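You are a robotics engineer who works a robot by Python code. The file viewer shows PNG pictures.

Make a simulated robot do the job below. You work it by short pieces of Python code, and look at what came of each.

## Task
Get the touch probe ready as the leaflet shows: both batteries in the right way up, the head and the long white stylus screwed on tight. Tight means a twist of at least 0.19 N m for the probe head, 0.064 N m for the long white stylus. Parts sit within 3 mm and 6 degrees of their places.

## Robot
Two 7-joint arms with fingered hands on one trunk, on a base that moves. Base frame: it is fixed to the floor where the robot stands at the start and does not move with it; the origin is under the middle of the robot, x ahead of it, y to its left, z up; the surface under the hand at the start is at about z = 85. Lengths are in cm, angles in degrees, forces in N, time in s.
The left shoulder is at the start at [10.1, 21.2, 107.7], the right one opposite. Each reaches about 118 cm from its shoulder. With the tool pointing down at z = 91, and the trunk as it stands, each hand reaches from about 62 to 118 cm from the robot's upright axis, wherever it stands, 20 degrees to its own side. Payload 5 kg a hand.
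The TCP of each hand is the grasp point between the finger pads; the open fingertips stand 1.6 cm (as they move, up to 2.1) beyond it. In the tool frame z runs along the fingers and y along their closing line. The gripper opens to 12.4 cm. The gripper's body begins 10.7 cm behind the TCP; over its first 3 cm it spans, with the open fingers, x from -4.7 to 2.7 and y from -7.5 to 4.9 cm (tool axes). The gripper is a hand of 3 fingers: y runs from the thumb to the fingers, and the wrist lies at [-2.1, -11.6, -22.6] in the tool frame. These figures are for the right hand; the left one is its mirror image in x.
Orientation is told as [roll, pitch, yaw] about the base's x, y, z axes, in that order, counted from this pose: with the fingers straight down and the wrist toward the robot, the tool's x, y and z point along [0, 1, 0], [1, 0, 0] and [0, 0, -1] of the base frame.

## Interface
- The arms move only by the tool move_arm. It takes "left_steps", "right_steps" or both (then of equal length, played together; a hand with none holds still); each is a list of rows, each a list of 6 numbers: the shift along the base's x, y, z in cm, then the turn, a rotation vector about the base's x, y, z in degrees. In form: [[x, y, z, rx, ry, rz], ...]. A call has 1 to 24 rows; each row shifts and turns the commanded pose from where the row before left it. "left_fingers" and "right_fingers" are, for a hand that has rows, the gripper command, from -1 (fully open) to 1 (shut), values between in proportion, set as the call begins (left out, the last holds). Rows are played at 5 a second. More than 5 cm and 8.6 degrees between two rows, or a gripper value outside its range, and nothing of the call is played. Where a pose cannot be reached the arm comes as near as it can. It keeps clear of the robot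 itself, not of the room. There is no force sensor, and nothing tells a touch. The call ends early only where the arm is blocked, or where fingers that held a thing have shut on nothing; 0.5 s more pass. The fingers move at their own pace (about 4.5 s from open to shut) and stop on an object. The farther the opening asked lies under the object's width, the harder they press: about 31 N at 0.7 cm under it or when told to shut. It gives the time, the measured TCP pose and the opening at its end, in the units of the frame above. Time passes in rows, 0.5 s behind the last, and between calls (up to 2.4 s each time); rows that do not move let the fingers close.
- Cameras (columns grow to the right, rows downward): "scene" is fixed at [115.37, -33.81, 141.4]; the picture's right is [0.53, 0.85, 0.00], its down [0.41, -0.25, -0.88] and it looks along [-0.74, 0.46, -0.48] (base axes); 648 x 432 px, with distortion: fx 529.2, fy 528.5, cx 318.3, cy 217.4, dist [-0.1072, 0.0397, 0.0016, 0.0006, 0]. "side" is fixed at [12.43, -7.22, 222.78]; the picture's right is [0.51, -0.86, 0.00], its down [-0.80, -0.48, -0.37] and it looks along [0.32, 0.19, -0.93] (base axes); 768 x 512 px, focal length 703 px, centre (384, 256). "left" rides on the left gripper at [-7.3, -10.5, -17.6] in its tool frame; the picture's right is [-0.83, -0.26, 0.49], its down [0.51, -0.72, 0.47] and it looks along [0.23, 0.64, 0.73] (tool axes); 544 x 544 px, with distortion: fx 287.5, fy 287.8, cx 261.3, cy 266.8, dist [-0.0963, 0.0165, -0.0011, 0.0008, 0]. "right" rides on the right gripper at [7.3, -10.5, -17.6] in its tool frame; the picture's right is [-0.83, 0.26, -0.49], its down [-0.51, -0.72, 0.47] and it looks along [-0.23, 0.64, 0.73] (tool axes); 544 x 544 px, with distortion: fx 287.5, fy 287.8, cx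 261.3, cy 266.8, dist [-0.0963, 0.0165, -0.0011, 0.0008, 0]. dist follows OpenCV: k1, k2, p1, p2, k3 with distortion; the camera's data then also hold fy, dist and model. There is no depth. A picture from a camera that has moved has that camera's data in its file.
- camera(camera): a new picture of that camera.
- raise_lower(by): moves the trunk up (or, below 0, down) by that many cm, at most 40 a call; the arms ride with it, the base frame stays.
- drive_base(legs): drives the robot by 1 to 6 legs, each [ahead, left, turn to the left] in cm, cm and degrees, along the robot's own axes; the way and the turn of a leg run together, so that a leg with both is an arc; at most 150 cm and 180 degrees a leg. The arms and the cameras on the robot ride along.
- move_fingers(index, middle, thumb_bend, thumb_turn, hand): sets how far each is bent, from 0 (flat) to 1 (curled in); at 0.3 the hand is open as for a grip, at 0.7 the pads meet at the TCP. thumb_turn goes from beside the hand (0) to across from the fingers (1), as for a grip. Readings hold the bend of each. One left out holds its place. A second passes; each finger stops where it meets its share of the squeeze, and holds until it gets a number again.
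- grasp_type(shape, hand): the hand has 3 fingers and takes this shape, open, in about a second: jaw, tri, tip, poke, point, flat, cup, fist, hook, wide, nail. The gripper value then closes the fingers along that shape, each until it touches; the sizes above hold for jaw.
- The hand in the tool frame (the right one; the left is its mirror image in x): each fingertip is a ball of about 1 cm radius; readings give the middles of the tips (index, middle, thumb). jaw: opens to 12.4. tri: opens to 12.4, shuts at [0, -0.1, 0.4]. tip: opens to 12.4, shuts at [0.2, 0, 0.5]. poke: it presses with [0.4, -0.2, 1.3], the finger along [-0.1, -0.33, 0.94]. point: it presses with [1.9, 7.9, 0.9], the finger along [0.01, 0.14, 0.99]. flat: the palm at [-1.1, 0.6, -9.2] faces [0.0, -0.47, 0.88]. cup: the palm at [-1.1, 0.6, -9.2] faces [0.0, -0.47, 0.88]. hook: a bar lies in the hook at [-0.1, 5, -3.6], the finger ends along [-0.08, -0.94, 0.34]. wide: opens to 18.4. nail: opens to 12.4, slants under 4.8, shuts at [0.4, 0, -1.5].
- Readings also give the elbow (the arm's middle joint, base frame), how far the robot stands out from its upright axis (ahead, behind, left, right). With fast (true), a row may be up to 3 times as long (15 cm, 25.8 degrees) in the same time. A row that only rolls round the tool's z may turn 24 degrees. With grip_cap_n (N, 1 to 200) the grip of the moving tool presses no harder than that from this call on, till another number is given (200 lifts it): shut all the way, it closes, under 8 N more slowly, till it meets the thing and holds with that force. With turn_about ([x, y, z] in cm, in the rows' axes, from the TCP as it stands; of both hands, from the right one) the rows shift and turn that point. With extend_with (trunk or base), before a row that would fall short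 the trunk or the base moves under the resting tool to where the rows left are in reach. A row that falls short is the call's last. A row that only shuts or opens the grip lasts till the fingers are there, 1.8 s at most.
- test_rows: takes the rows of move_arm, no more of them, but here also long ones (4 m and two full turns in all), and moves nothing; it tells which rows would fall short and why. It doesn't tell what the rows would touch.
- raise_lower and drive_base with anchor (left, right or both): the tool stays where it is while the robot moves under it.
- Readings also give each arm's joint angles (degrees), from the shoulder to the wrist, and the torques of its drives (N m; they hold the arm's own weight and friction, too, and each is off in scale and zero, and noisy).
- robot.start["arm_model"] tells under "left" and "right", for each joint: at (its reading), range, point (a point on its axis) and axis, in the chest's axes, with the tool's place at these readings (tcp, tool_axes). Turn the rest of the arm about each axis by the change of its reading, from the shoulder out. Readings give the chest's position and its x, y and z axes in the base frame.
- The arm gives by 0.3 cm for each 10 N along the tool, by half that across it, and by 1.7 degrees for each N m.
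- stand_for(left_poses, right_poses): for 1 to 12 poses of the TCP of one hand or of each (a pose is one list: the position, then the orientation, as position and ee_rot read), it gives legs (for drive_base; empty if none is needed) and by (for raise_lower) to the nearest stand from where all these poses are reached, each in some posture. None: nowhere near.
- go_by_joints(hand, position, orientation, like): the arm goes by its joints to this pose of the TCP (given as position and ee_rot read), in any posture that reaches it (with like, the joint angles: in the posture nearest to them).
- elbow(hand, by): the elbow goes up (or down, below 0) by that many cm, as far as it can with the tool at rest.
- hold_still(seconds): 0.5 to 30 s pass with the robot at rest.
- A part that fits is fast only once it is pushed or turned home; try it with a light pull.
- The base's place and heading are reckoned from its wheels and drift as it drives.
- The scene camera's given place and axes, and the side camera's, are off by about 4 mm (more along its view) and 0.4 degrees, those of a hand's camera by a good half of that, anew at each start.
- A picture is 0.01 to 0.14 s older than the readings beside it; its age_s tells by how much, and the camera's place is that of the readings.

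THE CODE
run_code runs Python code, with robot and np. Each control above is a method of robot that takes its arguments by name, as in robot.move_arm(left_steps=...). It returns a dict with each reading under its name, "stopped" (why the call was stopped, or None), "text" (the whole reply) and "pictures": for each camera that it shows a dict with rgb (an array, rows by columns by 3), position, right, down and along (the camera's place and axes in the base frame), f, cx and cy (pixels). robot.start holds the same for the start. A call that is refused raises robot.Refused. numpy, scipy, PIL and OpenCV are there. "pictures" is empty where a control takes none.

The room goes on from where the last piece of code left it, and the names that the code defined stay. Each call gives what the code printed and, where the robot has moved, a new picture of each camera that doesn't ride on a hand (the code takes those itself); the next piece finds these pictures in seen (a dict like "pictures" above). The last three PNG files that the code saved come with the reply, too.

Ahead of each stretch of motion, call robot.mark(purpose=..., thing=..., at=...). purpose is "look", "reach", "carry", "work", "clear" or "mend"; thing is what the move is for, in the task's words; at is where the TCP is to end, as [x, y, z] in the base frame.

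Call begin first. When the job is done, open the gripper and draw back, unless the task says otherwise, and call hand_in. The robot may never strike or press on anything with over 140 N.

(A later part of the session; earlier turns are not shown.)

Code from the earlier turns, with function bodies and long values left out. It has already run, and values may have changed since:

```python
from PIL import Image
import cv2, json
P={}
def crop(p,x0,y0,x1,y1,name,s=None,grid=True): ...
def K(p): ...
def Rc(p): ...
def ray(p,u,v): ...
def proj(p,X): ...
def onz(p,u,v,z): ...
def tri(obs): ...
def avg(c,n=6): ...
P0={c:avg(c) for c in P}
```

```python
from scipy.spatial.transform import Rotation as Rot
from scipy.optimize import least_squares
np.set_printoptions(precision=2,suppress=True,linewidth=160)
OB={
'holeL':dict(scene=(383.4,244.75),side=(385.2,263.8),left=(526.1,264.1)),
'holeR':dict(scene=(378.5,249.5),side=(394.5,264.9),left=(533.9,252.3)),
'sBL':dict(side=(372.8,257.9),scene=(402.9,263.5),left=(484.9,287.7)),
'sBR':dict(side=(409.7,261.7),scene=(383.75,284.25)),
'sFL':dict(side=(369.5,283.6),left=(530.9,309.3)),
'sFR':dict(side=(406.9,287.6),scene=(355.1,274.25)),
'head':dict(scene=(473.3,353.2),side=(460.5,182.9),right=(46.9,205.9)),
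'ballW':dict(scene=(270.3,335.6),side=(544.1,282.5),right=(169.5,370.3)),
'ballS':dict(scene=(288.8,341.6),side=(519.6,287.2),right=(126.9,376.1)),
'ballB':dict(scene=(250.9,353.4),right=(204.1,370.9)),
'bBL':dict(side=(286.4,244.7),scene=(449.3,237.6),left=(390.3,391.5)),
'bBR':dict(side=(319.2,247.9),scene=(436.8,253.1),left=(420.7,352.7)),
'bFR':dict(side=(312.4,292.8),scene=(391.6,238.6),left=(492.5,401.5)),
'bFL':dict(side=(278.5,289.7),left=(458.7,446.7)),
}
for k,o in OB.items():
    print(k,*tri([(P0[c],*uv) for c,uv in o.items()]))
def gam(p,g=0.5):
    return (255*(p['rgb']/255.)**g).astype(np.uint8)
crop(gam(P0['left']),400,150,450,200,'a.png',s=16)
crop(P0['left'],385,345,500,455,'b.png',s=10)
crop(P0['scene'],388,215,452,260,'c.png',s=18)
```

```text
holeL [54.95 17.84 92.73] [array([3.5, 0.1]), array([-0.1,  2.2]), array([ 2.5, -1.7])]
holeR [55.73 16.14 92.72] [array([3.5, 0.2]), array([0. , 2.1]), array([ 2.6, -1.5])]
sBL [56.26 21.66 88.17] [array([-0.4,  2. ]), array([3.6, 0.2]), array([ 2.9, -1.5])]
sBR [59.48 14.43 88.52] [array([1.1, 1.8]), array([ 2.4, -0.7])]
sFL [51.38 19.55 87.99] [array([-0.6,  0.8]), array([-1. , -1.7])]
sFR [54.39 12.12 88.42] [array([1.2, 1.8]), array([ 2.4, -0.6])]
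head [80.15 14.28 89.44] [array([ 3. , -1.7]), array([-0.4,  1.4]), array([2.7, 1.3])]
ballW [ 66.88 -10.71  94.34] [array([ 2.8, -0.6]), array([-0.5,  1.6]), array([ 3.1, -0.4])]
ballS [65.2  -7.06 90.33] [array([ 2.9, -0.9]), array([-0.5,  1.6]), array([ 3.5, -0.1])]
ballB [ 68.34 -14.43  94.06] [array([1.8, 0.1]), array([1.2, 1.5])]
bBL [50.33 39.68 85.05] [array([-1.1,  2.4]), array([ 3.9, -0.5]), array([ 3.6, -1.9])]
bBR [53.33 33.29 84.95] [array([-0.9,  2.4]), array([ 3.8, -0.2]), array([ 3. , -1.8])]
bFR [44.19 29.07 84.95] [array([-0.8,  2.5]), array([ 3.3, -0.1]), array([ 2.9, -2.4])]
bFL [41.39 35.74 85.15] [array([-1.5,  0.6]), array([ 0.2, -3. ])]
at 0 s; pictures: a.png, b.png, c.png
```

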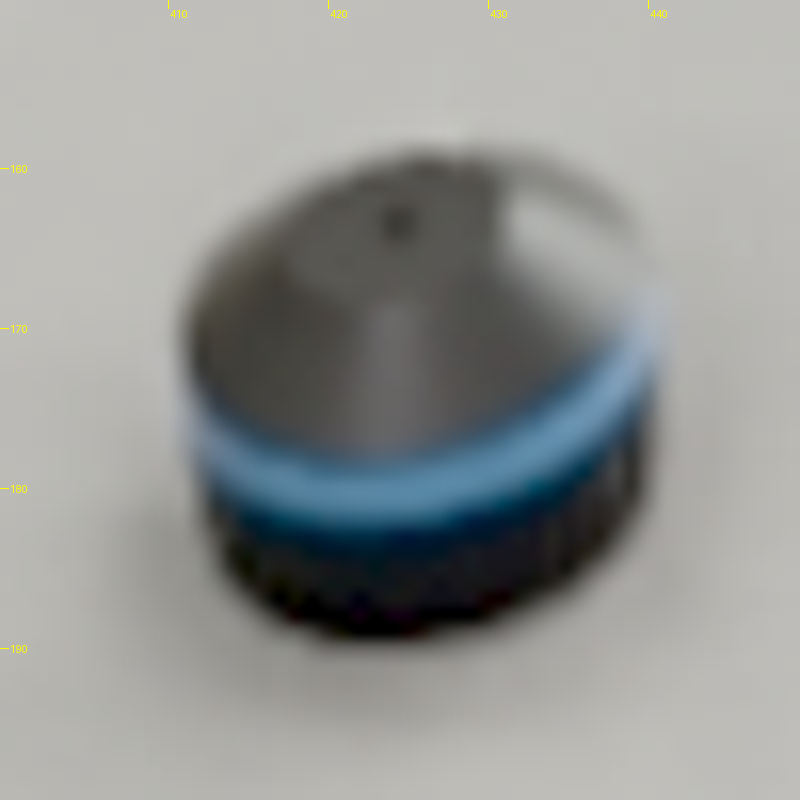

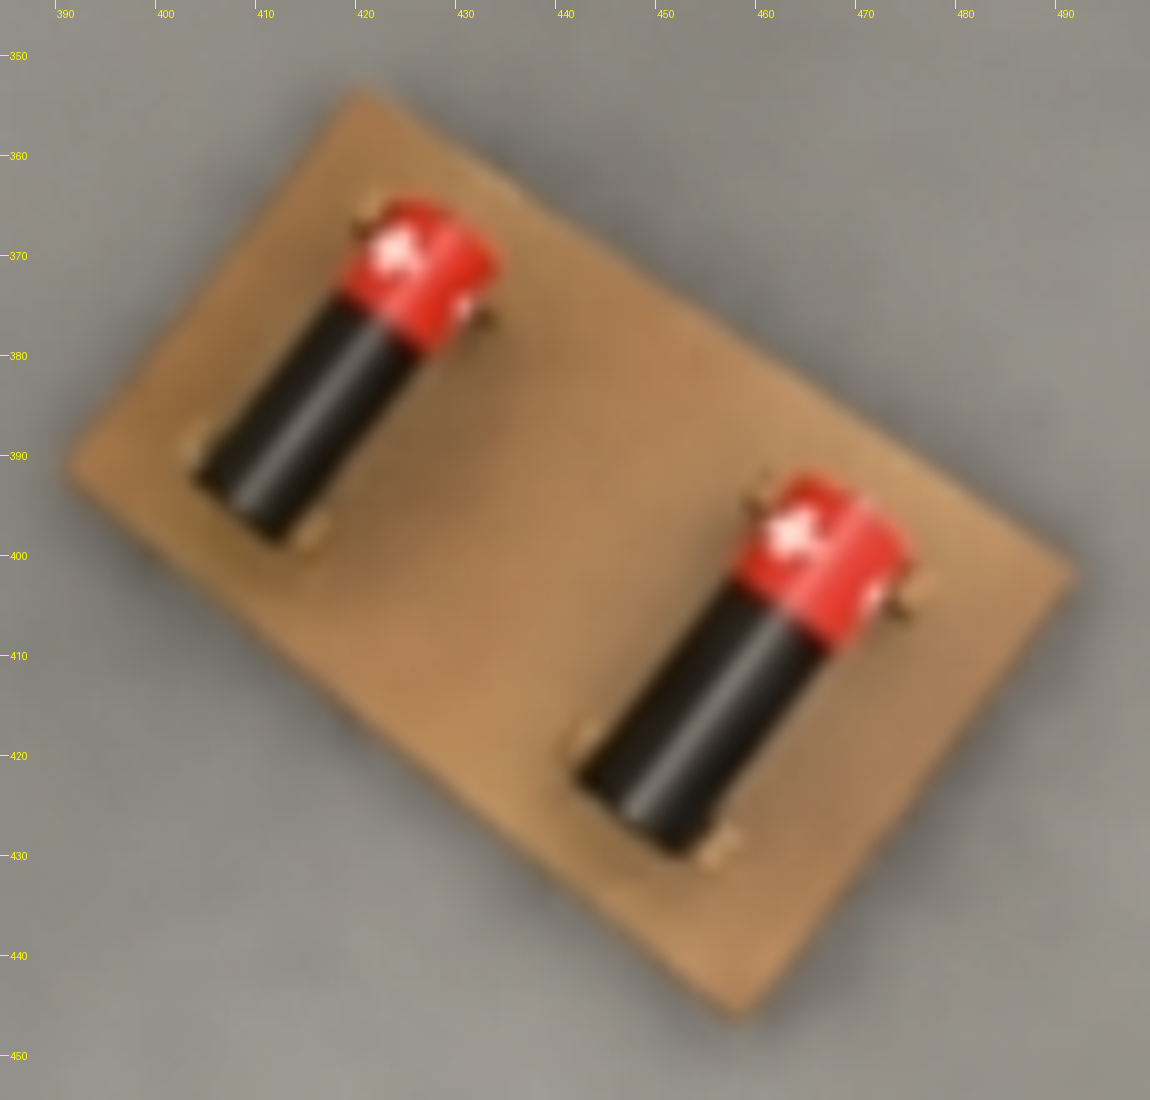

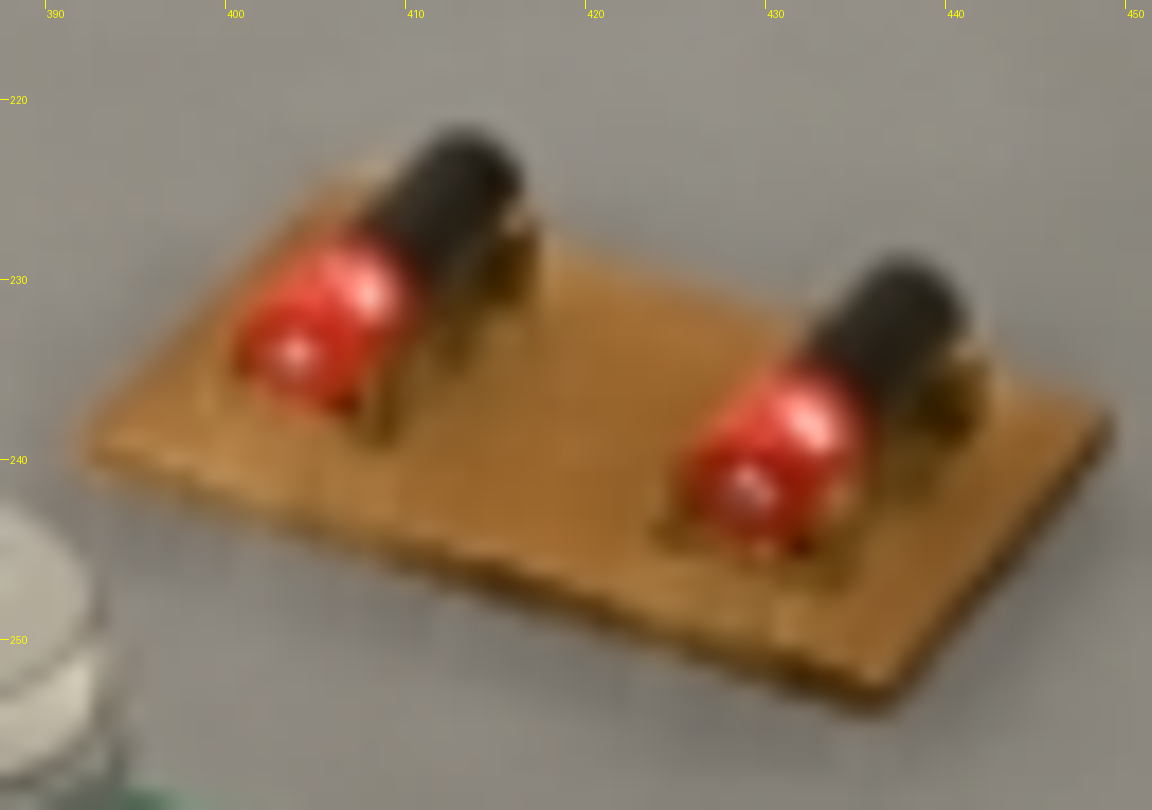

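```python
OB['head']['left']=(424.3,163.4)
OBS=[(c,P0[c],k,uv,0.35) for k,o in OB.items() for c,uv in o.items()]
FIX=[]  # (cam,pic,X,uv,sigma)
CAMS=['scene','side','left','right']
COR={c:np.zeros(6) for c in CAMS}
def corr(p,c,x=None):
    x=COR[c] if x is None else x
    q=dict(p); R=Rc(p)
    U,_,Vt=np.linalg.svd(R); R=U@Vt
    q['position']=p['position']+R.T@x[:3]
    R2=Rot.from_rotvec(np.radians(x[3:])).as_matrix()@R
    q['right'],q['down'],q['along']=R2
    return q
PT={}
EXTRA=[]
def bundle(verbose=True):
    names=sorted({o[2] for o in OBS})
    names=[n for n in names if sum(o[2]==n for o in OBS)>1]
    x0=[COR[c] for c in CAMS]+[tri([(corr(o[1],o[0]),*o[3]) for o in OBS if o[2]==n])[0] for n in names]
    x0=np.concatenate(x0)
    sig={'scene':[.4,.4,.7,.4,.4,.4],'side':[.4,.4,.7,.4,.4,.4],'left':[.22,.22,.35,.22,.22,.22],'right':[.22,.22,.35,.22,.22,.22]}
    def res(x,det=False):
        cs={c:x[6*i:6*i+6] for i,c in enumerate(CAMS)}
        pts={n:x[24+3*i:27+3*i] for i,n in enumerate(names)}
        r=[];d=[]
        for c,p,n,uv,s in OBS:
            if n in pts:
                e=(proj(corr(p,c,cs[c]),pts[n])[0]-uv); r+=list(e/s); d.append((c,n,e))
        for c,p,X,uv,s in FIX:
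            e=(proj(corr(p,c,cs[c]),X)[0]-uv); r+=list(e/s); d.append((c,'fix',e))
        for c in CAMS: r+=list(cs[c]/sig[c])
        for f in EXTRA: r+=list(f(pts))
        return d if det else np.array(r)
    s=least_squares(res,x0,loss='soft_l1',f_scale=2)
    cov=np.linalg.pinv(s.jac.T@s.jac); sd=np.sqrt(np.diag(cov))
    for i,c in enumerate(CAMS):
        COR[c]=s.x[6*i:6*i+6]
        if verbose: print(c,COR[c],sd[6*i:6*i+6])
    for i,n in enumerate(names):
        PT[n]=s.x[24+3*i:27+3*i]
        if verbose: print(n,PT[n],sd[24+3*i:27+3*i])
    print('cost',s.cost,[(c,n,e) for c,n,e in res(s.x,True) if np.abs(e).max()>0.7])
def level(pts):
    r=[(pts['holeL'][2]-pts['holeR'][2])/.01,(pts['ballW'][2]-pts['ballB'][2])/.03]
    r+=[(pts[k][2]-pts['sBL'][2])/.02 for k in('sBR','sFL','sFR')]
    r+=[(pts[k][2]-pts['bBL'][2])/.05 for k in('bBR','bFL','bFR')]
    return r
EXTRA.append(level)
bundle()
```

```text
scene [ 0.2  -0.28 -0.27 -0.21 -0.39 -0.18] [0.28 0.34 0.43 0.24 0.17 0.24]
side [-0.06  0.14 -0.34  0.04  0.2   0.06] [0.36 0.36 0.5  0.16 0.15 0.16]
left [ 0.12 -0.01  0.11 -0.05 -0.15 -0.14] [0.2  0.19 0.24 0.17 0.2  0.18]
right [-0.04 -0.04  0.05 -0.07  0.09  0.15] [0.18 0.18 0.24 0.2  0.2  0.19]
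bBL [50.23 40.07 85.39] [0.23 0.25 0.4 ]
bBR [53.17 33.67 85.38] [0.23 0.23 0.4 ]
bFL [41.1  35.85 85.39] [0.23 0.24 0.41]
bFR [44.05 29.5  85.4 ] [0.23 0.22 0.4 ]
ballB [ 68.34 -14.01  94.55] [0.24 0.22 0.3 ]
ballS [65.01 -6.66 90.52] [0.23 0.2  0.33]
ballW [ 66.67 -10.31  94.56] [0.23 0.21 0.3 ]
head [80.11 14.81 89.33] [0.27 0.2  0.33]
holeL [54.7  18.31 93.13] [0.22 0.19 0.33]
holeR [55.47 16.63 93.13] [0.22 0.19 0.33]
sBL [56.04 22.11 88.56] [0.22 0.2  0.35]
sBR [59.2  15.18 88.56] [0.23 0.2  0.35]
sFL [50.95 19.76 88.56] [0.22 0.2  0.35]
sFR [54.08 12.83 88.55] [0.22 0.19 0.35]
cost 5.180425606413046 []
at 0 s; pictures: none, as the robot has not moved
```

```python
C={c:corr(P0[c],c) for c in CAMS}
B={}
for k,o in {'Bm':dict(left=(408.3,395.3),side=(288.2,253.2),scene=(437.7,232.2)),'Bp':dict(left=(430,366.5),side=(312.3,255.3),scene=(429.2,241.6)),
 'Fm':dict(left=(447.3,426.3),side=(283.8,278.05),scene=(413.2,225)),'Fp':dict(left=(470.8,394.5),side=(308.4,280.3),scene=(404.1,233.9))}.items():
    B[k],e=tri([(C[c],*uv) for c,uv in o.items()]); print(k,B[k],e)
print(np.linalg.norm(B['Bm']-B['Bp']),np.linalg.norm(B['Fm']-B['Fp']))
from PIL import ImageDraw
def circ(c,r,ax=(0,0,1),n=48):
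    ax=np.array(ax,float);ax/=np.linalg.norm(ax)
    a=np.cross(ax,[1,0,0] if abs(ax[0])<.9 else [0,1,0]);a/=np.linalg.norm(a);b=np.cross(ax,a)
    t=np.linspace(0,2*np.pi,n+1)
    return np.array(c)+r*(np.outer(np.cos(t),a)+np.outer(np.sin(t),b))
def over(p,curves,center,half,name=None,size=700,g=1.0):
    uv=proj(p,center)[0]; d=np.dot(np.array(center)-p['position'],p['along'])
    h=int(half*p['f']/d)+1
    x0,y0=int(uv[0])-h,int(uv[1])-h; s=size/(2*h)
    im=Image.fromarray(gam(p,g)).crop((x0,y0,x0+2*h,y0+2*h)).resize((size,size),Image.BICUBIC)
    dr=ImageDraw.Draw(im)
    for cv in curves:
        q=(proj(p,cv)-[x0,y0]+.5)*s
        if len(q)==1: dr.ellipse([q[0,0]-2,q[0,1]-2,q[0,0]+2,q[0,1]+2],fill=(0,255,0))
        else: dr.line([tuple(a) for a in q],fill=(0,255,0))
    st=5 if h<20 else 10 if h<80 else 20 if h<160 else 50
    for x in range((x0//st+1)*st,x0+2*h,st):
        X=(x-x0+0.5)*s; dr.line([X,0,X,8],fill=(255,255,0)); dr.text((X+2,8),str(x),fill=(255,255,0))
    for y in range((y0//st+1)*st,y0+2*h,st):
        Y=(y-y0+0.5)*s; dr.line([0,Y,8,Y],fill=(255,255,0)); dr.text((10,Y-5),str(y),fill=(255,255,0))
    dr.text((size-200,size-14),f'x0={x0} y0={y0} s={s:.3f}',fill=(255,255,0))
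    if name: im.save(name)
    return im
def sheet(ims,name,cols=None):
    cols=cols or len(ims); rows=(len(ims)+cols-1)//cols
    w,h=ims[0].size; S=Image.new('RGB',(w*cols,h*rows))
    for i,im in enumerate(ims): S.paste(im,(w*(i%cols),h*(i//cols)))
    S.save(name)
body=(PT['holeL']+PT['holeR'])/2
Z=np.array([0,0,1.])
cv=[circ(PT['holeL'],.75),circ(PT['holeR'],.75),circ(body,2.05),circ(body-1.0*Z,2.45),circ(body-4.7*Z,2.45)]
sheet([over(C[c],cv,body-2*Z,4.5,size=600) for c in('scene','side','left')],'a.png')
h=PT['head']
cv=[circ(h,1.1),circ(h,.2),circ(h-1.3*Z,2.45),circ(h-4.3*Z,2.45)]
sheet([over(C[c],cv,h-2*Z,4,size=600,g=.6) for c in CAMS],'b.png',2)
b=PT['ballW']
cv=[circ(b,.3),circ(b-5.7*Z,.7),circ(b-6.9*Z,.7)]
sheet([over(C[c],cv,b-4*Z,5,size=600) for c in('scene','side','right')],'c.png')
```

```text
Bm [48.58 38.18 86.53] [array([-0. ,  0.7]), array([0.5, 0. ]), array([ 0.2, -0.1])]
Bp [50.7  33.7  86.72] [array([ 0.3, -0. ]), array([-0.2, -0.3]), array([-0.2,  0.1])]
Fm [43.51 35.87 86.53] [array([-0.1,  0.7]), array([0.5, 0.1]), array([ 0.3, -0.1])]
Fp [45.65 31.36 86.74] [array([0.2, 0. ]), array([-0.2, -0.3]), array([-0.2,  0.1])]
4.958888000501764 4.99653748645926
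at 0 s; pictures: a.png, b.png, c.png
```

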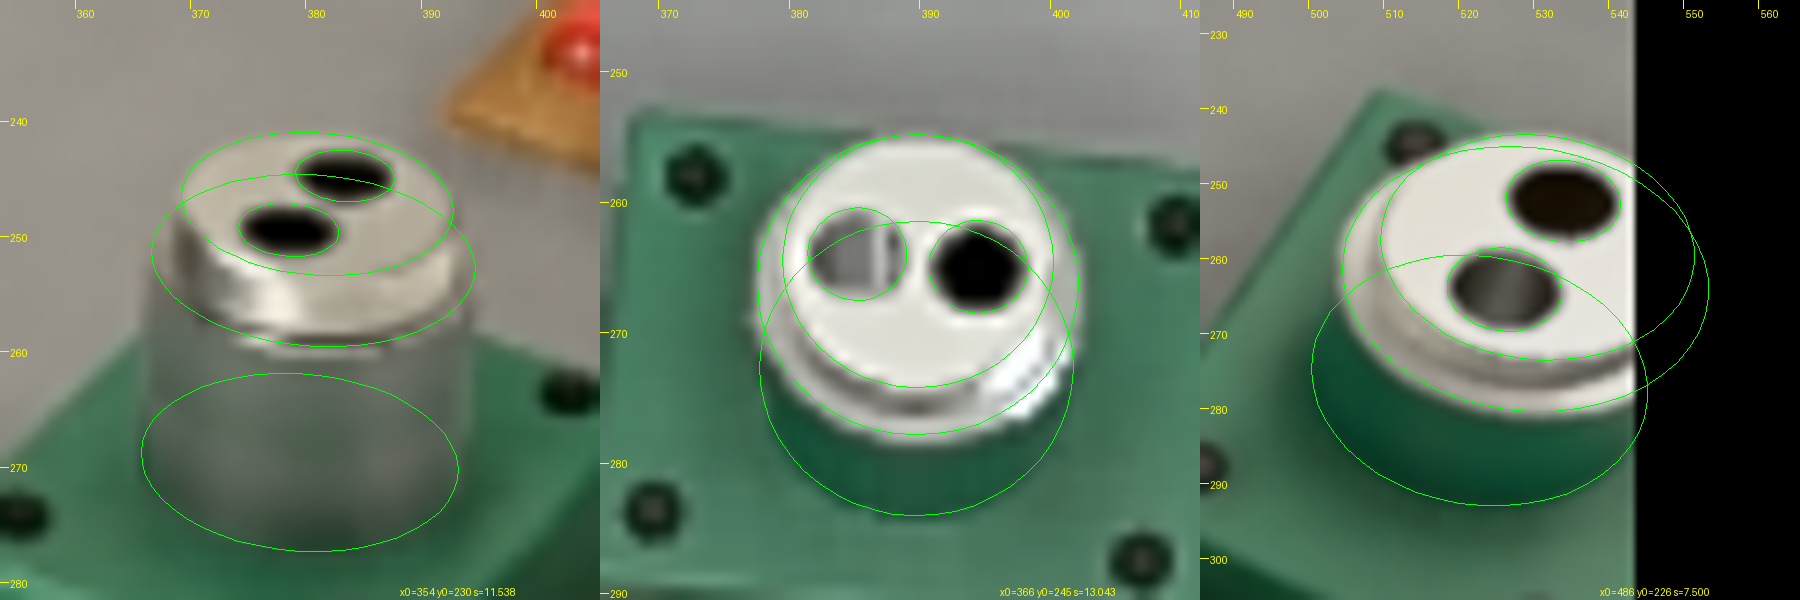

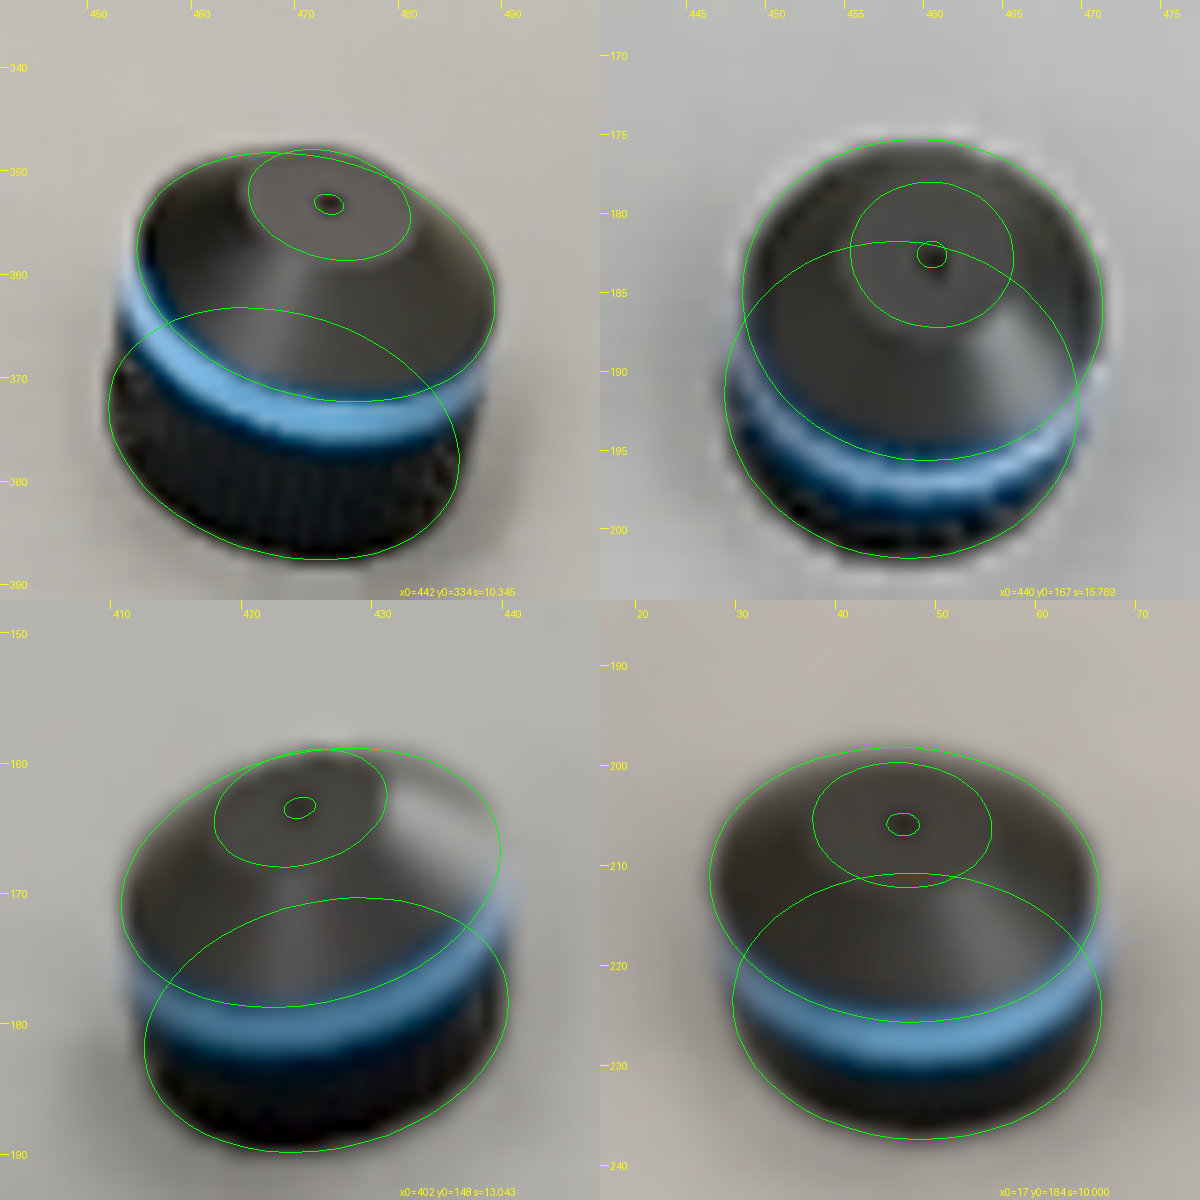

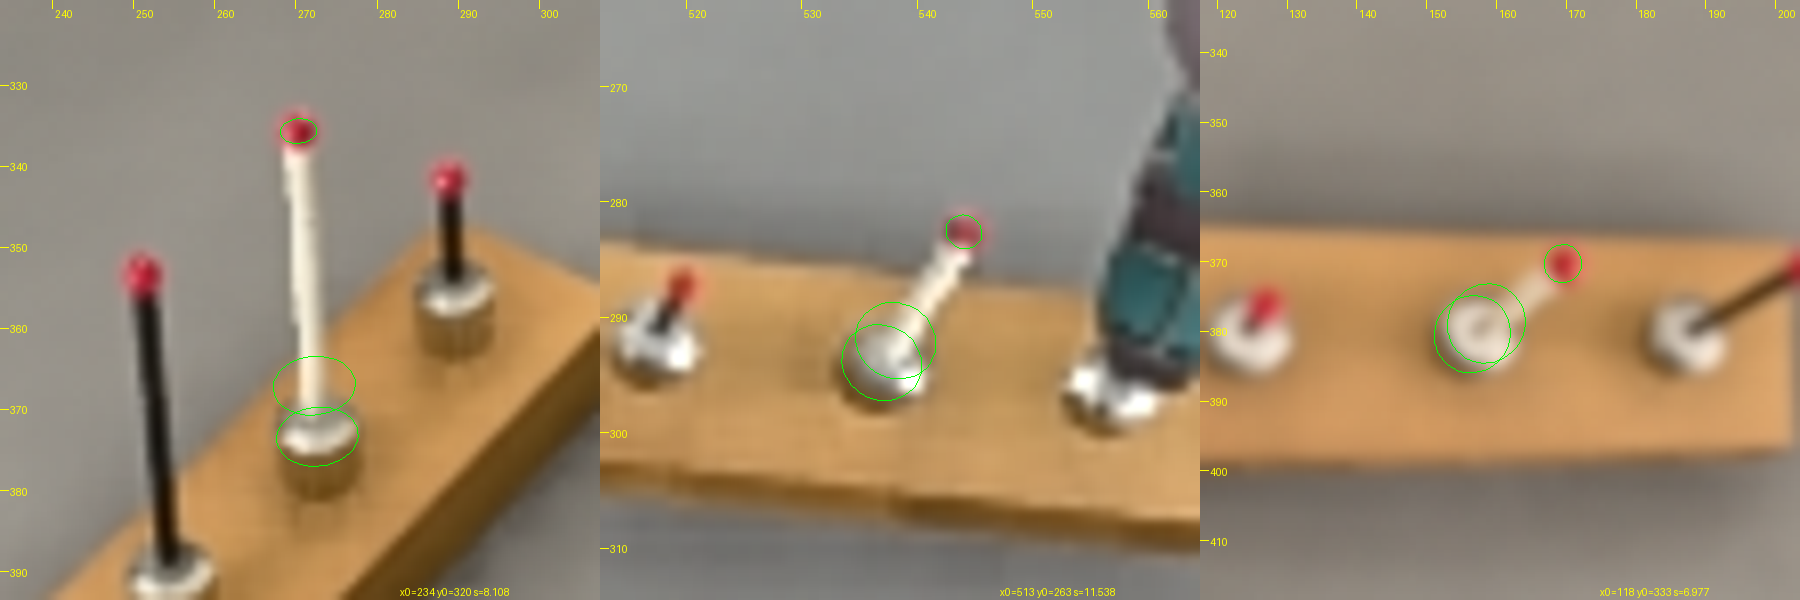

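```python
AM=robot.start['arm_model']; ST=dict(robot.start)
R0=np.array([[0,1,0],[1,0,0],[0,0,-1.]]).T
def rv(ax,deg): ax=np.array(ax,float); return Rot.from_rotvec(np.radians(deg)*ax/np.linalg.norm(ax)).as_matrix()
def Rtool(rpy): return Rot.from_euler('xyz',rpy,degrees=True).as_matrix()@R0
def rpy(R): return Rot.from_matrix(R@R0.T).as_euler('xyz',degrees=True)
def chest(s=None):
    s=s or ST; return np.array(s['chest position']),np.array(s['chest axes']).T
def rod(a,t):
    Kk=np.array([[0,-a[2],a[1]],[a[2],0,-a[0]],[-a[1],a[0],0]]); return np.eye(3)+np.sin(t)*Kk+(1-np.cos(t))*Kk@Kk
AX={h:np.array(AM[h]['axis'])/np.linalg.norm(AM[h]['axis'],axis=1)[:,None] for h in AM}
def fk(h,q,ch=None):
    m=AM[h]; cp,cR=ch or chest(); R=cR.copy();t=cp.copy();pts=[];axs=[]
    for i in range(7):
        p=np.array(m['point'][i]);a=AX[h][i]
        pts.append(R@p+t);axs.append(R@a)
        Ri=rod(a,np.radians(q[i]-m['at'][i])); t=t+R@(p-Ri@p); R=R@Ri
    return R@np.array(m['tcp'])+t,R@np.array(m['tool_axes']).T,np.array(pts),np.array(axs)
for h in AM:
    p,R,pts,_=fk(h,AM[h]['at']); print(h,p,rpy(R)); print(pts)
def ik(h,p,R,q0,ch=None,n=60,center=0.03):
    q=np.array(q0,float); rg=np.array(AM[h]['range']); mid=rg.mean(1); hw=(rg[:,1]-rg[:,0])/2
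    for it in range(n):
        pp,RR,pts,axs=fk(h,q,ch)
        e=np.r_[(p-pp)/30,Rot.from_matrix(R@RR.T).as_rotvec()]
        J=np.r_[np.cross(axs,pp-pts).T/30,axs.T]
        Ji=J.T@np.linalg.inv(J@J.T+1e-4*np.eye(6))
        g=-((q-mid)/hw)**7*center*(it<n-8)*10
        dq=Ji@e+(np.eye(7)-Ji@J)@g
        dq*=min(1,0.2/np.abs(dq).max())
        q=np.clip(q+np.degrees(dq),rg[:,0]+1,rg[:,1]-1)
    pp,RR,pts,axs=fk(h,q,ch)
    return q,np.linalg.norm(p-pp)+np.degrees(Rot.from_matrix(R@RR.T).magnitude())/3,np.min(np.minimum(q-rg[:,0],rg[:,1]-q)),pts
TH=24.7; e1=rv(Z,TH)@[1,0,0]; e2=rv(Z,TH)@[0,1,0]
def Rlean(lean,yaw=TH,pitch=0):  # lean>0: wrist to the left
    return rv(Z,yaw)@rv([1,0,0],-lean)@rv([0,1,0],pitch)@R0
Bc=(B['Bm']+B['Bp'])/2; Fc=(B['Fm']+B['Fp'])/2
print(Bc,Fc)
poses=[('p1',Bc,Rlean(-45)),('i1',PT['holeL']+3*Z,Rlean(45)),('p2',Fc,Rlean(45)),('i2',PT['holeR']+3*Z,Rlean(-45))]
for back in(0,15,25):
  for up in (0,20):
    cp,cR=chest(); ch=(cp+[-back,0,up],cR); q=AM['left']['at']
    print('back',back,'up',up)
    for n,p,R in poses:
        q,e,m,pts=ik('left',p,R,q,ch,n=120); print(' ',n,q.round(),round(e,2),round(m),pts[3].round(),pts[5].round())
print(robot.stand_for(left_poses=[[*map(float,p),*map(float,rpy(R))] for n,p,R in poses],right_poses=[[*map(float,body+2*Z),0,0,y] for y in(-30,30,90,150)])['text'])
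```

```text
left [ 53.19  44.48 114.01] [ 0.    0.   -0.01]
[[ 10.09  12.75 107.8 ]
 [ 10.09  21.13 107.8 ]
 [ 10.01  35.48 108.24]
 [ 12.5   68.89 111.67]
 [ 22.83  63.76 120.59]
 [ 41.61  46.61 136.56]
 [ 44.92  46.61 132.16]]
right [ 68.11 -13.08 110.27] [ 0.01 -0.03 -0.02]
[[ 10.09 -12.84 107.8 ]
 [ 10.09 -21.21 107.8 ]
 [ 21.01 -30.47 106.79]
 [ 48.42 -50.03 106.63]
 [ 53.29 -39.59 115.59]
 [ 56.52 -15.21 132.81]
 [ 59.83 -15.21 128.42]]
[49.64 35.94 86.62] [44.58 33.61 86.64]
back 0 up 0
  p1 [  -8.  138.   31.  143.   69. -101.   99.] 1.13 1 [ 38.  51. 132.] [ 46.  18. 104.]
  i1 [  1.  92.  42. 143.  49. -57. 120.] 16.31 1 [ 14.  69. 109.] [ 43.  35. 111.]
  p2 [-10.  42.  54. 143.  70. -60.  60.] 12.11 1 [-13.  55.  83.] [28. 51. 98.]
  i2 [ -20.  146.   64.  128.   90. -114.   99.] 6.54 1 [ 45.  45. 130.] [ 53.   4. 115.]
back 0 up 20
  p1 [ -39.  140.   33.  134.   50. -104.  112.] 0.0 7 [ 48.  50. 134.] [ 45.  18. 104.]
  i1 [-39. 102.  40. 143.  -2. -50. 148.] 6.8 1 [ 22.  68. 128.] [ 39.  31. 109.]
  p2 [-27.  53.  28. 139.  35. -23.  75.] 0.0 5 [-13.  60. 113.] [ 27.  45. 101.]
  i2 [  44.  -18.  -22.  125.  -78. -107.  -15.] 0.0 5 [19.  5. 84.] [ 51.  -1. 114.]
back 15 up 0
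  p1 [ -17.  139.   40.  123.   65. -100.   84.] 0.0 8 [ 27.  51. 128.] [ 45.  18. 104.]
  i1 [-22. 109.  59. 134.  48. -47. 123.] 0.0 10 [ 12.  65. 116.] [ 37.  29. 111.]
  p2 [ -6.  73.  39. 138.  57. -44.  84.] 0.0 6 [-11.  67.  97.] [ 27.  45. 101.]
  i2 [ -28.  146.   66.  108.   75. -114.   81.] 9.63 1 [ 33.  45. 124.] [ 53.   7. 115.]
back 15 up 20
  p1 [-42. 141.  42. 115.  51. -98.  94.] 0.0 6 [ 33.  49. 133.] [ 45.  18. 104.]
  i1 [-45. 113.  54. 129.  10. -41. 146.] 0.0 15 [ 16.  64. 129.] [ 37.  29. 111.]
  p2 [-31.  92.  27. 127. -14. -23. 152.] 0.0 17 [ -1.  69. 126.] [ 27.  45. 101.]
  i2 [ -49.  146.   66.  106.   59. -114.   88.] 11.2 1 [ 37.  45. 130.] [ 53.   7. 114.]
back 25 up 0
  p1 [-26. 141.  49. 107.  62. -99.  73.] 0.0 6 [ 21.  49. 124.] [ 45.  18. 104.]
  i1 [-26. 118.  61. 120.  52. -40. 120.] 0.0 24 [  8.  62. 118.] [ 37.  29. 111.]
  p2 [ -9.  93.  35. 126.  52. -30. 100.] 0.0 18 [-10.  69. 109.] [ 27.  45. 101.]
  i2 [ -34.  146.   71.   93.   65. -114.   69.] 15.33 1 [ 25.  45. 120.] [ 53.  11. 114.]
back 25 up 20
  p1 [-46. 143.  50. 100.  50. -95.  83.] 0.0 4 [ 25.  47. 130.] [ 45.  18. 104.]
  i1 [-47. 120.  59. 116.  18. -35. 142.] 0.0 19 [ 12.  61. 129.] [ 37.  29. 111.]
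  p2 [-50. 102.  50. 116.  -8. -21. 153.] 0.0 16 [ -2.  67. 126.] [ 27.  45. 101.]
  i2 [ -52.  146.   70.   91.   53. -112.   76.] 18.04 1 [ 27.  45. 128.] [ 53.  12. 114.]
legs: []
by: 20.0
at 0 s; pictures: scene, side
```

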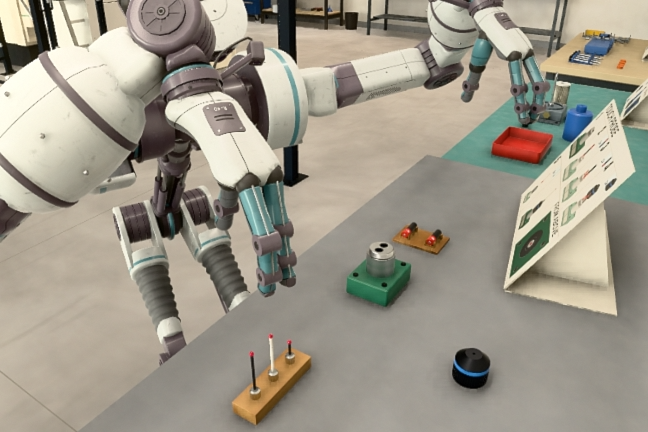

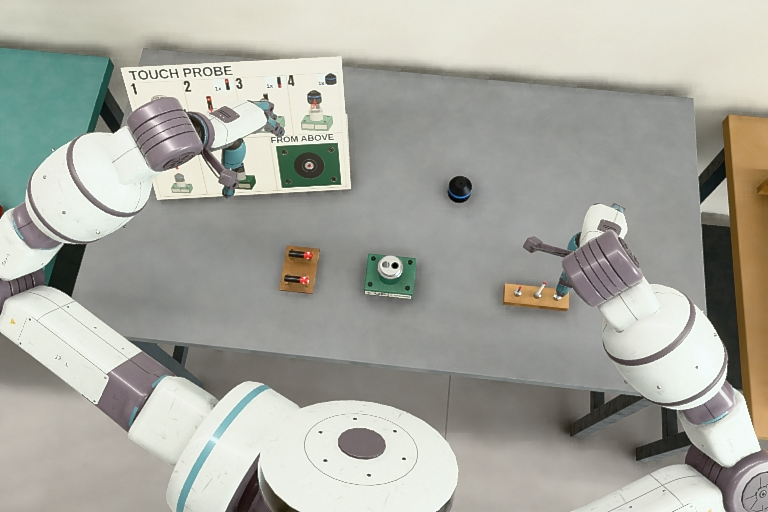

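```python
print(tri([(C['scene'],613,98),(C['side'],121,67)]),tri([(C['scene'],634.5,170),(C['side'],341,57)]),tri([(C['scene'],503,289),(C['side'],351,189)]))
def chs(dx,dy,turn,up):
    cp,cR=chest(); T=rv(Z,turn); return (T@cp+[dx,dy,up],T@cR)
def yawrange(h,p,ch,mg=6):
    sg=1 if h=='right' else -1
    q0,e,m,pts=ik(h,p,rv(Z,25+sg*30)@R0,AM[h]['at'],ch,n=100)
    out=[]
    for d in(-10,10):
        q=q0;y=25+sg*30
        while abs(y)<300:
            q2,e,m,pts=ik(h,p,rv(Z,y+d)@R0,q,ch,n=20)
            if e>.1 or m<mg or pts[3][2]<92: break
            q=q2;y+=d
        out.append(y)
    return out
import time;t=time.time()
for st in [(-20,0,0,0),(-20,0,0,15),(-18,-4,25,0),(-18,-4,25,15),(-10,-2,25,15),(-26,-6,25,10),(-18,-4,35,10),(0,0,25,20)]:
    ch=chs(*st); q=AM['left']['at']; print(st,'R',yawrange('right',body+2*Z,ch),'L',yawrange('left',body+2*Z,ch),'head',yawrange('right',PT['head']-2*Z,ch),'sty',yawrange('right',PT['ballW']-6*Z,ch))
    poses=[('p1',Bc,Rlean(-30)),('i1',PT['holeL']+3*Z,Rlean(60)),('p2',Fc,Rlean(55)),('i2',PT['holeR']+3*Z,Rlean(-35,TH-15))]
    for n,p,R in poses:
        q,e,m,pts=ik('left',p,R,q,ch,n=100); print('    ',n,q.round(),round(e,2),round(m),pts[3].round(),pts[5].round())
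print(time.time()-t)
```

```text
(array([ 57.25,  78.44, 111.81]), [array([ 0.1, -0. ]), array([0. , 0.1])]) (array([ 81.08,  43.99, 111.39]), [array([-1.1,  0.5]), array([-0.1, -0.9])]) (array([68.58, 35.39, 85.28]), [array([-0.5,  0.2]), array([-0.1, -0.4])])
(-20, 0, 0, 0) R [-85, 55] L [-135, 45] head [55, 55] sty [55, 55]
     p1 [-17. 132.  44. 119.  63. -90.  83.] 0.0 15 [ 19.  55. 126.] [ 43.  23. 107.]
     i1 [-35. 108.  66. 128.  32. -33. 138.] 0.0 16 [  7.  66. 112.] [ 36.  32. 106.]
     p2 [ -8.  79.  34. 131.  54. -27.  93.] 0.0 13 [-13.  69. 101.] [26. 47. 98.]
     i2 [ -28.  146.   69.  110.   66. -101.   70.] 2.78 1 [ 28.  45. 125.] [ 46.   6. 116.]
(-20, 0, 0, 15) R [-115, 55] L [-135, 45] head [55, 55] sty [55, 55]
     p1 [-34. 134.  44. 116.  51. -86.  92.] 0.0 13 [ 24.  54. 132.] [ 43.  23. 107.]
     i1 [-54. 111.  67. 124.  -0. -30. 160.] 0.0 12 [ 10.  65. 121.] [ 36.  32. 106.]
     p2 [-44.  93.  45. 123. -26. -16. 171.] 0.13 1 [ -5.  69. 121.] [26. 47. 98.]
     i2 [ -42.  146.   67.  110.   54. -100.   77.] 3.44 1 [ 31.  45. 130.] [ 47.   6. 116.]
(-18, -4, 25, 0) R [-75, 65] L [-5, -5] head [-85, 55] sty [55, 55]
     p1 [-43. 146.  76. 107.  54. -97.  69.] 9.64 1 [  9.  58. 115.] [ 42.  29. 108.]
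     i1 [-46. 138.  78. 116.  38. -27. 131.] 0.0 9 [  4.  62. 112.] [ 36.  32. 106.]
     p2 [-40. 120.  60. 120.  39. -13. 119.] 0.0 24 [-11.  67. 112.] [26. 47. 98.]
     i2 [ -37.  146.   82.  106.   60. -103.   66.] 35.34 1 [  8.  58. 119.] [ 42.  28. 118.]
(-18, -4, 25, 15) R [-265, 65] L [-5, -5] head [-95, 55] sty [-295, 55]
     p1 [-55. 146.  73. 104.  42. -94.  74.] 12.19 1 [ 10.  59. 120.] [ 41.  31. 107.]
     i1 [-60. 139.  76. 112.  13. -24. 145.] 0.0 6 [  5.  62. 118.] [ 36.  32. 106.]
     p2 [-63. 122.  70. 112.   3. -11. 142.] 0.0 3 [ -9.  66. 117.] [26. 47. 98.]
     i2 [ -51.  146.   79.  107.   47. -105.   70.] 37.86 1 [ 10.  59. 124.] [ 41.  28. 116.]
(-10, -2, 25, 15) R [-255, 75] L [-5, -5] head [-115, 55] sty [-285, 55]
     p1 [-53. 146.  69. 116.  43. -98.  82.] 6.9 1 [ 18.  61. 122.] [ 43.  27. 107.]
     i1 [-59. 134.  73. 124.   5. -31. 151.] 0.0 7 [  9.  65. 118.] [ 36.  32. 106.]
     p2 [-62. 115.  65. 123. -10. -15. 152.] 0.0 4 [ -7.  69. 118.] [26. 47. 98.]
     i2 [ -50.  146.   78.  117.   50. -110.   79.] 33.99 1 [ 18.  61. 125.] [ 44.  26. 116.]
(-26, -6, 25, 10) R [-105, 55] L [-5, -5] head [55, 55] sty [55, 55]
     p1 [-54. 146.  78.  93.  45. -91.  65.] 18.89 1 [  2.  57. 117.] [ 39.  35. 107.]
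     i1 [-55. 144.  77. 101.  32. -18. 131.] 0.0 3 [  1.  57. 116.] [ 36.  32. 106.]
     p2 [-55. 129.  67. 104.  31.  -7. 122.] 0.0 11 [-11.  63. 116.] [26. 47. 98.]
     i2 [ -48.  146.   81.   98.   49. -100.   62.] 42.72 1 [  2.  57. 121.] [ 39.  32. 116.]
(-18, -4, 35, 10) R [-265, 65] L [-5, -5] head [-95, 55] sty [55, 55]
     p1 [-55. 146.  78. 104.  44. -97.  70.] 28.85 1 [ -1.  62. 116.] [ 36.  40. 107.]
     i1 [-57. 146.  79. 108.  28. -24. 132.] 8.64 1 [ -2.  62. 114.] [ 34.  37. 105.]
     p2 [-56. 135.  68. 110.  24. -11. 126.] 0.0 10 [-11.  66. 115.] [26. 47. 98.]
     i2 [ -47.  146.   81.  110.   52. -106.   73.] 52.84 1 [ -2.  62. 122.] [ 34.  37. 117.]
(0, 0, 25, 20) R [55, 85] L [-5, -5] head [-275, 65] sty [-285, 55]
     p1 [ -56.  146.   62.  127.   38. -103.   93.] 4.05 1 [ 27.  63. 124.] [ 43.  25. 107.]
     i1 [-63. 130.  65. 134. -13. -38. 161.] 0.0 3 [ 15.  68. 121.] [ 36.  32. 106.]
     p2 [-65. 109.  56. 130. -39. -20. 171.] 0.57 1 [ -2.  71. 122.] [26. 47. 98.]
     i2 [ -54.  146.   74.  128.   49. -114.   92.] 31.32 1 [ 28.  63. 126.] [ 46.  23. 116.]
3.1918303966522217
at 0 s; pictures: none, as the robot has not moved
```

```python
rng=np.random.default_rng(0)
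def allik(h,p,R,ch,n=30):
    rg=np.array(AM[h]['range']); S={}
    for i in range(n):
        q,e,m,pts=ik(h,p,R,rng.uniform(rg[:,0]*.8,rg[:,1]*.8),ch,n=100)
        if e<.05:
            key=(q[1]>90,q[5]>0,q[4]>0,q[6]>0)
            if key not in S or S[key][1]<m: S[key]=(q,m,pts)
    return sorted(S.values(),key=lambda s:-s[1])
for st in [(-15,0,0,15),(-15,0,15,15),(-15,-3,25,15),(-22,-3,15,15)]:
    ch=chs(*st); print(st,'R',yawrange('right',body+2*Z,ch))
    poses=[('p1',Bc,Rlean(-40)),('i1',PT['holeL']+3*Z,Rlean(50)),('p2',Fc,Rlean(50)),('i2',PT['holeR']+3*Z,Rlean(-40,TH-10))]
    for n,p,R in poses:
        for q,m,pts in allik('left',p,R,ch):
            if q[1]<90: print('    ',n,q.round(),round(m),pts[3].round(),pts[5].round())
```

```text
(-15, 0, 0, 15) R [-285, 65]
     p1 [ 51.  -7.   3. 120. -53. -96. -16.] 16 [10. 15. 78.] [ 44.  19. 105.]
     p1 [ 134.   50. -123.  120. -134.  104.  -94.] 11 [ 28.  56. 125.] [ 44.  19. 105.]
     p1 [ 129.   51. -117.  120.   43. -107.   83.] 8 [ 28.  56. 123.] [ 44.  19. 105.]
     i1 [ 44.  28.  -1. 131.  35. -73.  67.] 13 [ 4. 44. 81.] [ 36.  30. 109.]
     i1 [  47.   45.  -12.  131. -145.   63.  -96.] 13 [ 5. 55. 90.] [ 36.  30. 109.]
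     p2 [ 20.  25.  25. 129.  55. -64.  41.] 15 [-14.  42.  81.] [ 26.  46. 100.]
     p2 [   8.   51.   16.  129. -128.   39. -116.] 15 [-16.  59.  96.] [26. 46. 99.]
     i2 [ 145.   26. -122.  113. -117.  102.  -93.] 13 [ 38.  39. 135.] [ 48.   1. 115.]
     i2 [ 144.   27. -120.  113.   62. -104.   86.] 11 [ 38.  40. 134.] [ 48.   1. 115.]
     i2 [  62.  -16.  -14.  113.  -60. -106.  -18.] 7 [18.  7. 83.] [ 48.   1. 115.]
     i2 [ 61. -20. -11. 113. 116. 101. 160.] 3 [16.  4. 83.] [ 48.   1. 115.]
(-15, 0, 15, 15) R [-265, 65]
     p1 [ 136.   27. -124.  111. -129.   99.  -95.] 16 [ 26.  53. 128.] [ 44.  19. 105.]
     p1 [ 55.  -9. -16. 111. -51. -98. -11.] 14 [ 9. 19. 79.] [ 44.  19. 105.]
     p1 [ 132.   29. -119.  111.   48. -102.   83.] 13 [ 26.  54. 125.] [ 44.  19. 105.]
     p1 [ 53. -18.  -9. 111. 122.  90. 164.] 5 [ 9. 12. 80.] [ 44.  19. 105.]
     i1 [ 58.  22. -23. 124.  33. -72.  68.] 20 [ 4. 45. 82.] [ 36.  30. 109.]
     i1 [  70.   39.  -41.  124. -146.   60.  -93.] 18 [ 5. 56. 92.] [ 36.  30. 109.]
     p2 [ 36.  27.   1. 125.  50. -63.  45.] 19 [-14.  45.  80.] [ 26.  46. 100.]
     p2 [  41.   52.  -18.  125. -131.   42. -113.] 19 [-15.  60.  93.] [26. 46. 99.]
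     p2 [ 140.   66. -140.  125.  160.   23.  -12.] 4 [ -1.  70. 125.] [26. 46. 99.]
     p2 [144. -22. 146. 125. -38. -92. -90.] 1 [ 36.  19. 133.] [26. 46. 99.]
     i2 [ 144.    7. -119.  103. -116.   98.  -98.] 17 [ 33.  38. 135.] [ 48.   1. 115.]
     i2 [ 142.    8. -117.  103.   62. -100.   81.] 15 [ 33.  39. 134.] [ 48.   1. 115.]
     i2 [  65.  -18.  -31.  103.  -53. -109.  -10.] 5 [17. 13. 85.] [ 48.   1. 115.]
(-15, -3, 25, 15) R [-265, 65]
     p1 [ 135.   18. -122.  105. -130.   95.  -99.] 20 [ 22.  51. 128.] [ 44.  19. 105.]
     p1 [ 129.   21. -115.  105.   45.  -99.   76.] 16 [ 21.  52. 124.] [ 44.  19. 105.]
     p1 [ 59.  -9. -25. 105. -46. -98.  -7.] 14 [ 8. 21. 80.] [ 44.  19. 105.]
     p1 [  69.    6.  -40.  105.  152.  110. -171.] 1 [ 9. 35. 84.] [ 44.  19. 105.]
     i1 [ 65.  18. -31. 118.  36. -70.  65.] 26 [ 2. 42. 84.] [ 36.  30. 109.]
     i1 [  82.   34.  -55.  118. -142.   55.  -93.] 22 [ 3. 56. 95.] [ 36.  30. 109.]
     p2 [ 45.  20.  -7. 118.  50. -68.  38.] 26 [-12.  39.  79.] [ 26.  46. 100.]
     p2 [  63.   52.  -42.  118. -127.   38. -113.] 26 [-15.  60.  96.] [26. 46. 99.]
     p2 [ 140.   51. -140.  118.  151.   19.    2.] 7 [ -1.  66. 128.] [26. 46. 99.]
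     i2 [ 142.   -1. -116.   98. -119.   96. -103.] 19 [ 29.  36. 134.] [ 48.   1. 115.]
     i2 [ 140.    0. -113.   98.   59.  -98.   75.] 17 [ 29.  38. 132.] [ 48.   1. 115.]
     i2 [  69.  -19.  -40.   98.  -45. -109.   -5.] 4 [16. 15. 87.] [ 48.   1. 115.]
(-22, -3, 15, 15) R [-275, 65]
     p1 [ 133.   27. -120.  100. -131.   94. -104.] 21 [ 20.  50. 126.] [ 44.  19. 105.]
     p1 [ 63.  -7. -14. 100. -46. -96.  -7.] 16 [ 7. 20. 82.] [ 44.  19. 105.]
     p1 [ 127.   30. -112.  100.   43.  -99.   72.] 16 [ 19.  51. 122.] [ 44.  19. 105.]
     p1 [  69.   10.  -31.  100.  152.  108. -171.] 1 [ 8. 34. 85.] [ 44.  19. 105.]
     i1 [ 64.  20. -21. 113.  36. -69.  62.] 31 [ 1. 41. 84.] [ 36.  30. 109.]
     i1 [  80.   40.  -48.  113. -140.   53.  -94.] 24 [ 2. 55. 97.] [ 36.  30. 109.]
     p2 [ 45.  20.   3. 114.  50. -69.  37.] 30 [-12.  39.  79.] [ 26.  46. 100.]
     p2 [  55.   54.  -30.  114. -126.   38. -115.] 30 [-16.  60.  96.] [26. 46. 99.]
     p2 [ 142.   59. -141.  114.  153.   17.    2.] 6 [ -2.  65. 127.] [26. 46. 99.]
     i2 [ 141.    8. -117.   93. -120.   95. -107.] 20 [ 26.  36. 133.] [ 48.   1. 115.]
     i2 [ 137.   10. -113.   93.   56.  -98.   71.] 17 [ 27.  37. 130.] [ 48.   1. 115.]
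     i2 [  73.  -15.  -29.   93.  -45. -106.   -5.] 8 [15. 14. 88.] [ 48.   1. 115.]
at 0 s; pictures: none, as the robot has not moved
```

```python
def fl(v): return [round(float(a),3) for a in v]
def upd(r,show=('left','right')):
    global ST
    ST.update({k:v for k,v in r.items() if k not in('pictures','text')})
    print('t',r.get('time_s'),'stopped',r.get('stopped'))
    for h in show:
        print(h,*[(k,ST[h+'_'+k]) for k in('position','ee_rot','width','fingertips','joint angles','joint torques','elbow')])
    return r
robot.mark(purpose='reach',thing='first battery',at=fl(Bc))
r=upd(robot.raise_lower(by=16))
print(r['text'])
```

```text
t 2.5 stopped None
left ('position', [53.14, 44.54, 129.88]) ('ee_rot', [0.0, 0.0, 0.0]) ('width', 12.38) ('fingertips', [[-0.92, 7.14, 0.37], [1.59, 7.14, 0.51], [0.0, -7.27, 0.29]]) ('joint angles', [44.6, 100.2, 17.9, 120.8, 97.0, -82.9, 33.7]) ('joint torques', [14.43, 30.02, 14.01, -6.85, -0.79, 1.36, 0.05]) ('elbow', [7.92, 68.2, 133.48])
right ('position', [68.25, -13.0, 126.08]) ('ee_rot', [0.0, -0.1, 0.0]) ('width', 12.36) ('fingertips', [[0.85, 7.15, 0.37], [-1.66, 7.21, 0.57], [-0.08, -7.14, 0.23]]) ('joint angles', [119.5, 42.7, -57.9, 114.8, -111.0, 105.7, -118.1]) ('joint torques', [32.56, -1.32, 18.09, -7.96, -0.45, -0.41, 0.43]) ('elbow', [44.46, -51.4, 126.16])
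time_s: 2.5
left_position: [53.14, 44.54, 129.88]
left_ee_rot: [0.0, 0.0, 0.0]
left_width: 12.38
left_shape: jaw
left_bend: [0.3, 0.3, 0.3, 0.97]
left_fingertips: [[-0.92, 7.14, 0.37], [1.59, 7.14, 0.51], [0.0, -7.27, 0.29]]
left_joint angles: [44.6, 100.2, 17.9, 120.8, 97.0, -82.9, 33.7]
left_joint torques: [14.43, 30.02, 14.01, -6.85, -0.79, 1.36, 0.05]
left_elbow: [7.92, 68.2, 133.48]
right_position: [68.25, -13.0, 126.08]
right_ee_rot: [0.0, -0.1, 0.0]
right_width: 12.36
right_shape: jaw
right_bend: [0.3, 0.3, 0.3, 0.97]
right_fingertips: [[0.85, 7.15, 0.37], [-1.66, 7.21, 0.57], [-0.08, -7.14, 0.23]]
right_joint angles: [119.5, 42.7, -57.9, 114.8, -111.0, 105.7, -118.1]
right_joint torques: [32.56, -1.32, 18.09, -7.96, -0.45, -0.41, 0.43]
right_elbow: [44.46, -51.4, 126.16]
trunk travel left (down, up): [-42.6, 13.8]
robot x, y, heading: [0.02, -0.05, 0.1]
stands out: [77.8, 26.1, 76.8, 60.5]
chest position: [5.57, -0.04, 124.09]
chest axes: [[0.8843, -0.0001, -0.4669], [0.0, 1.0, -0.0001], [0.4669, 0.0001, 0.8843]]
at 2 s; pictures: scene, side
```

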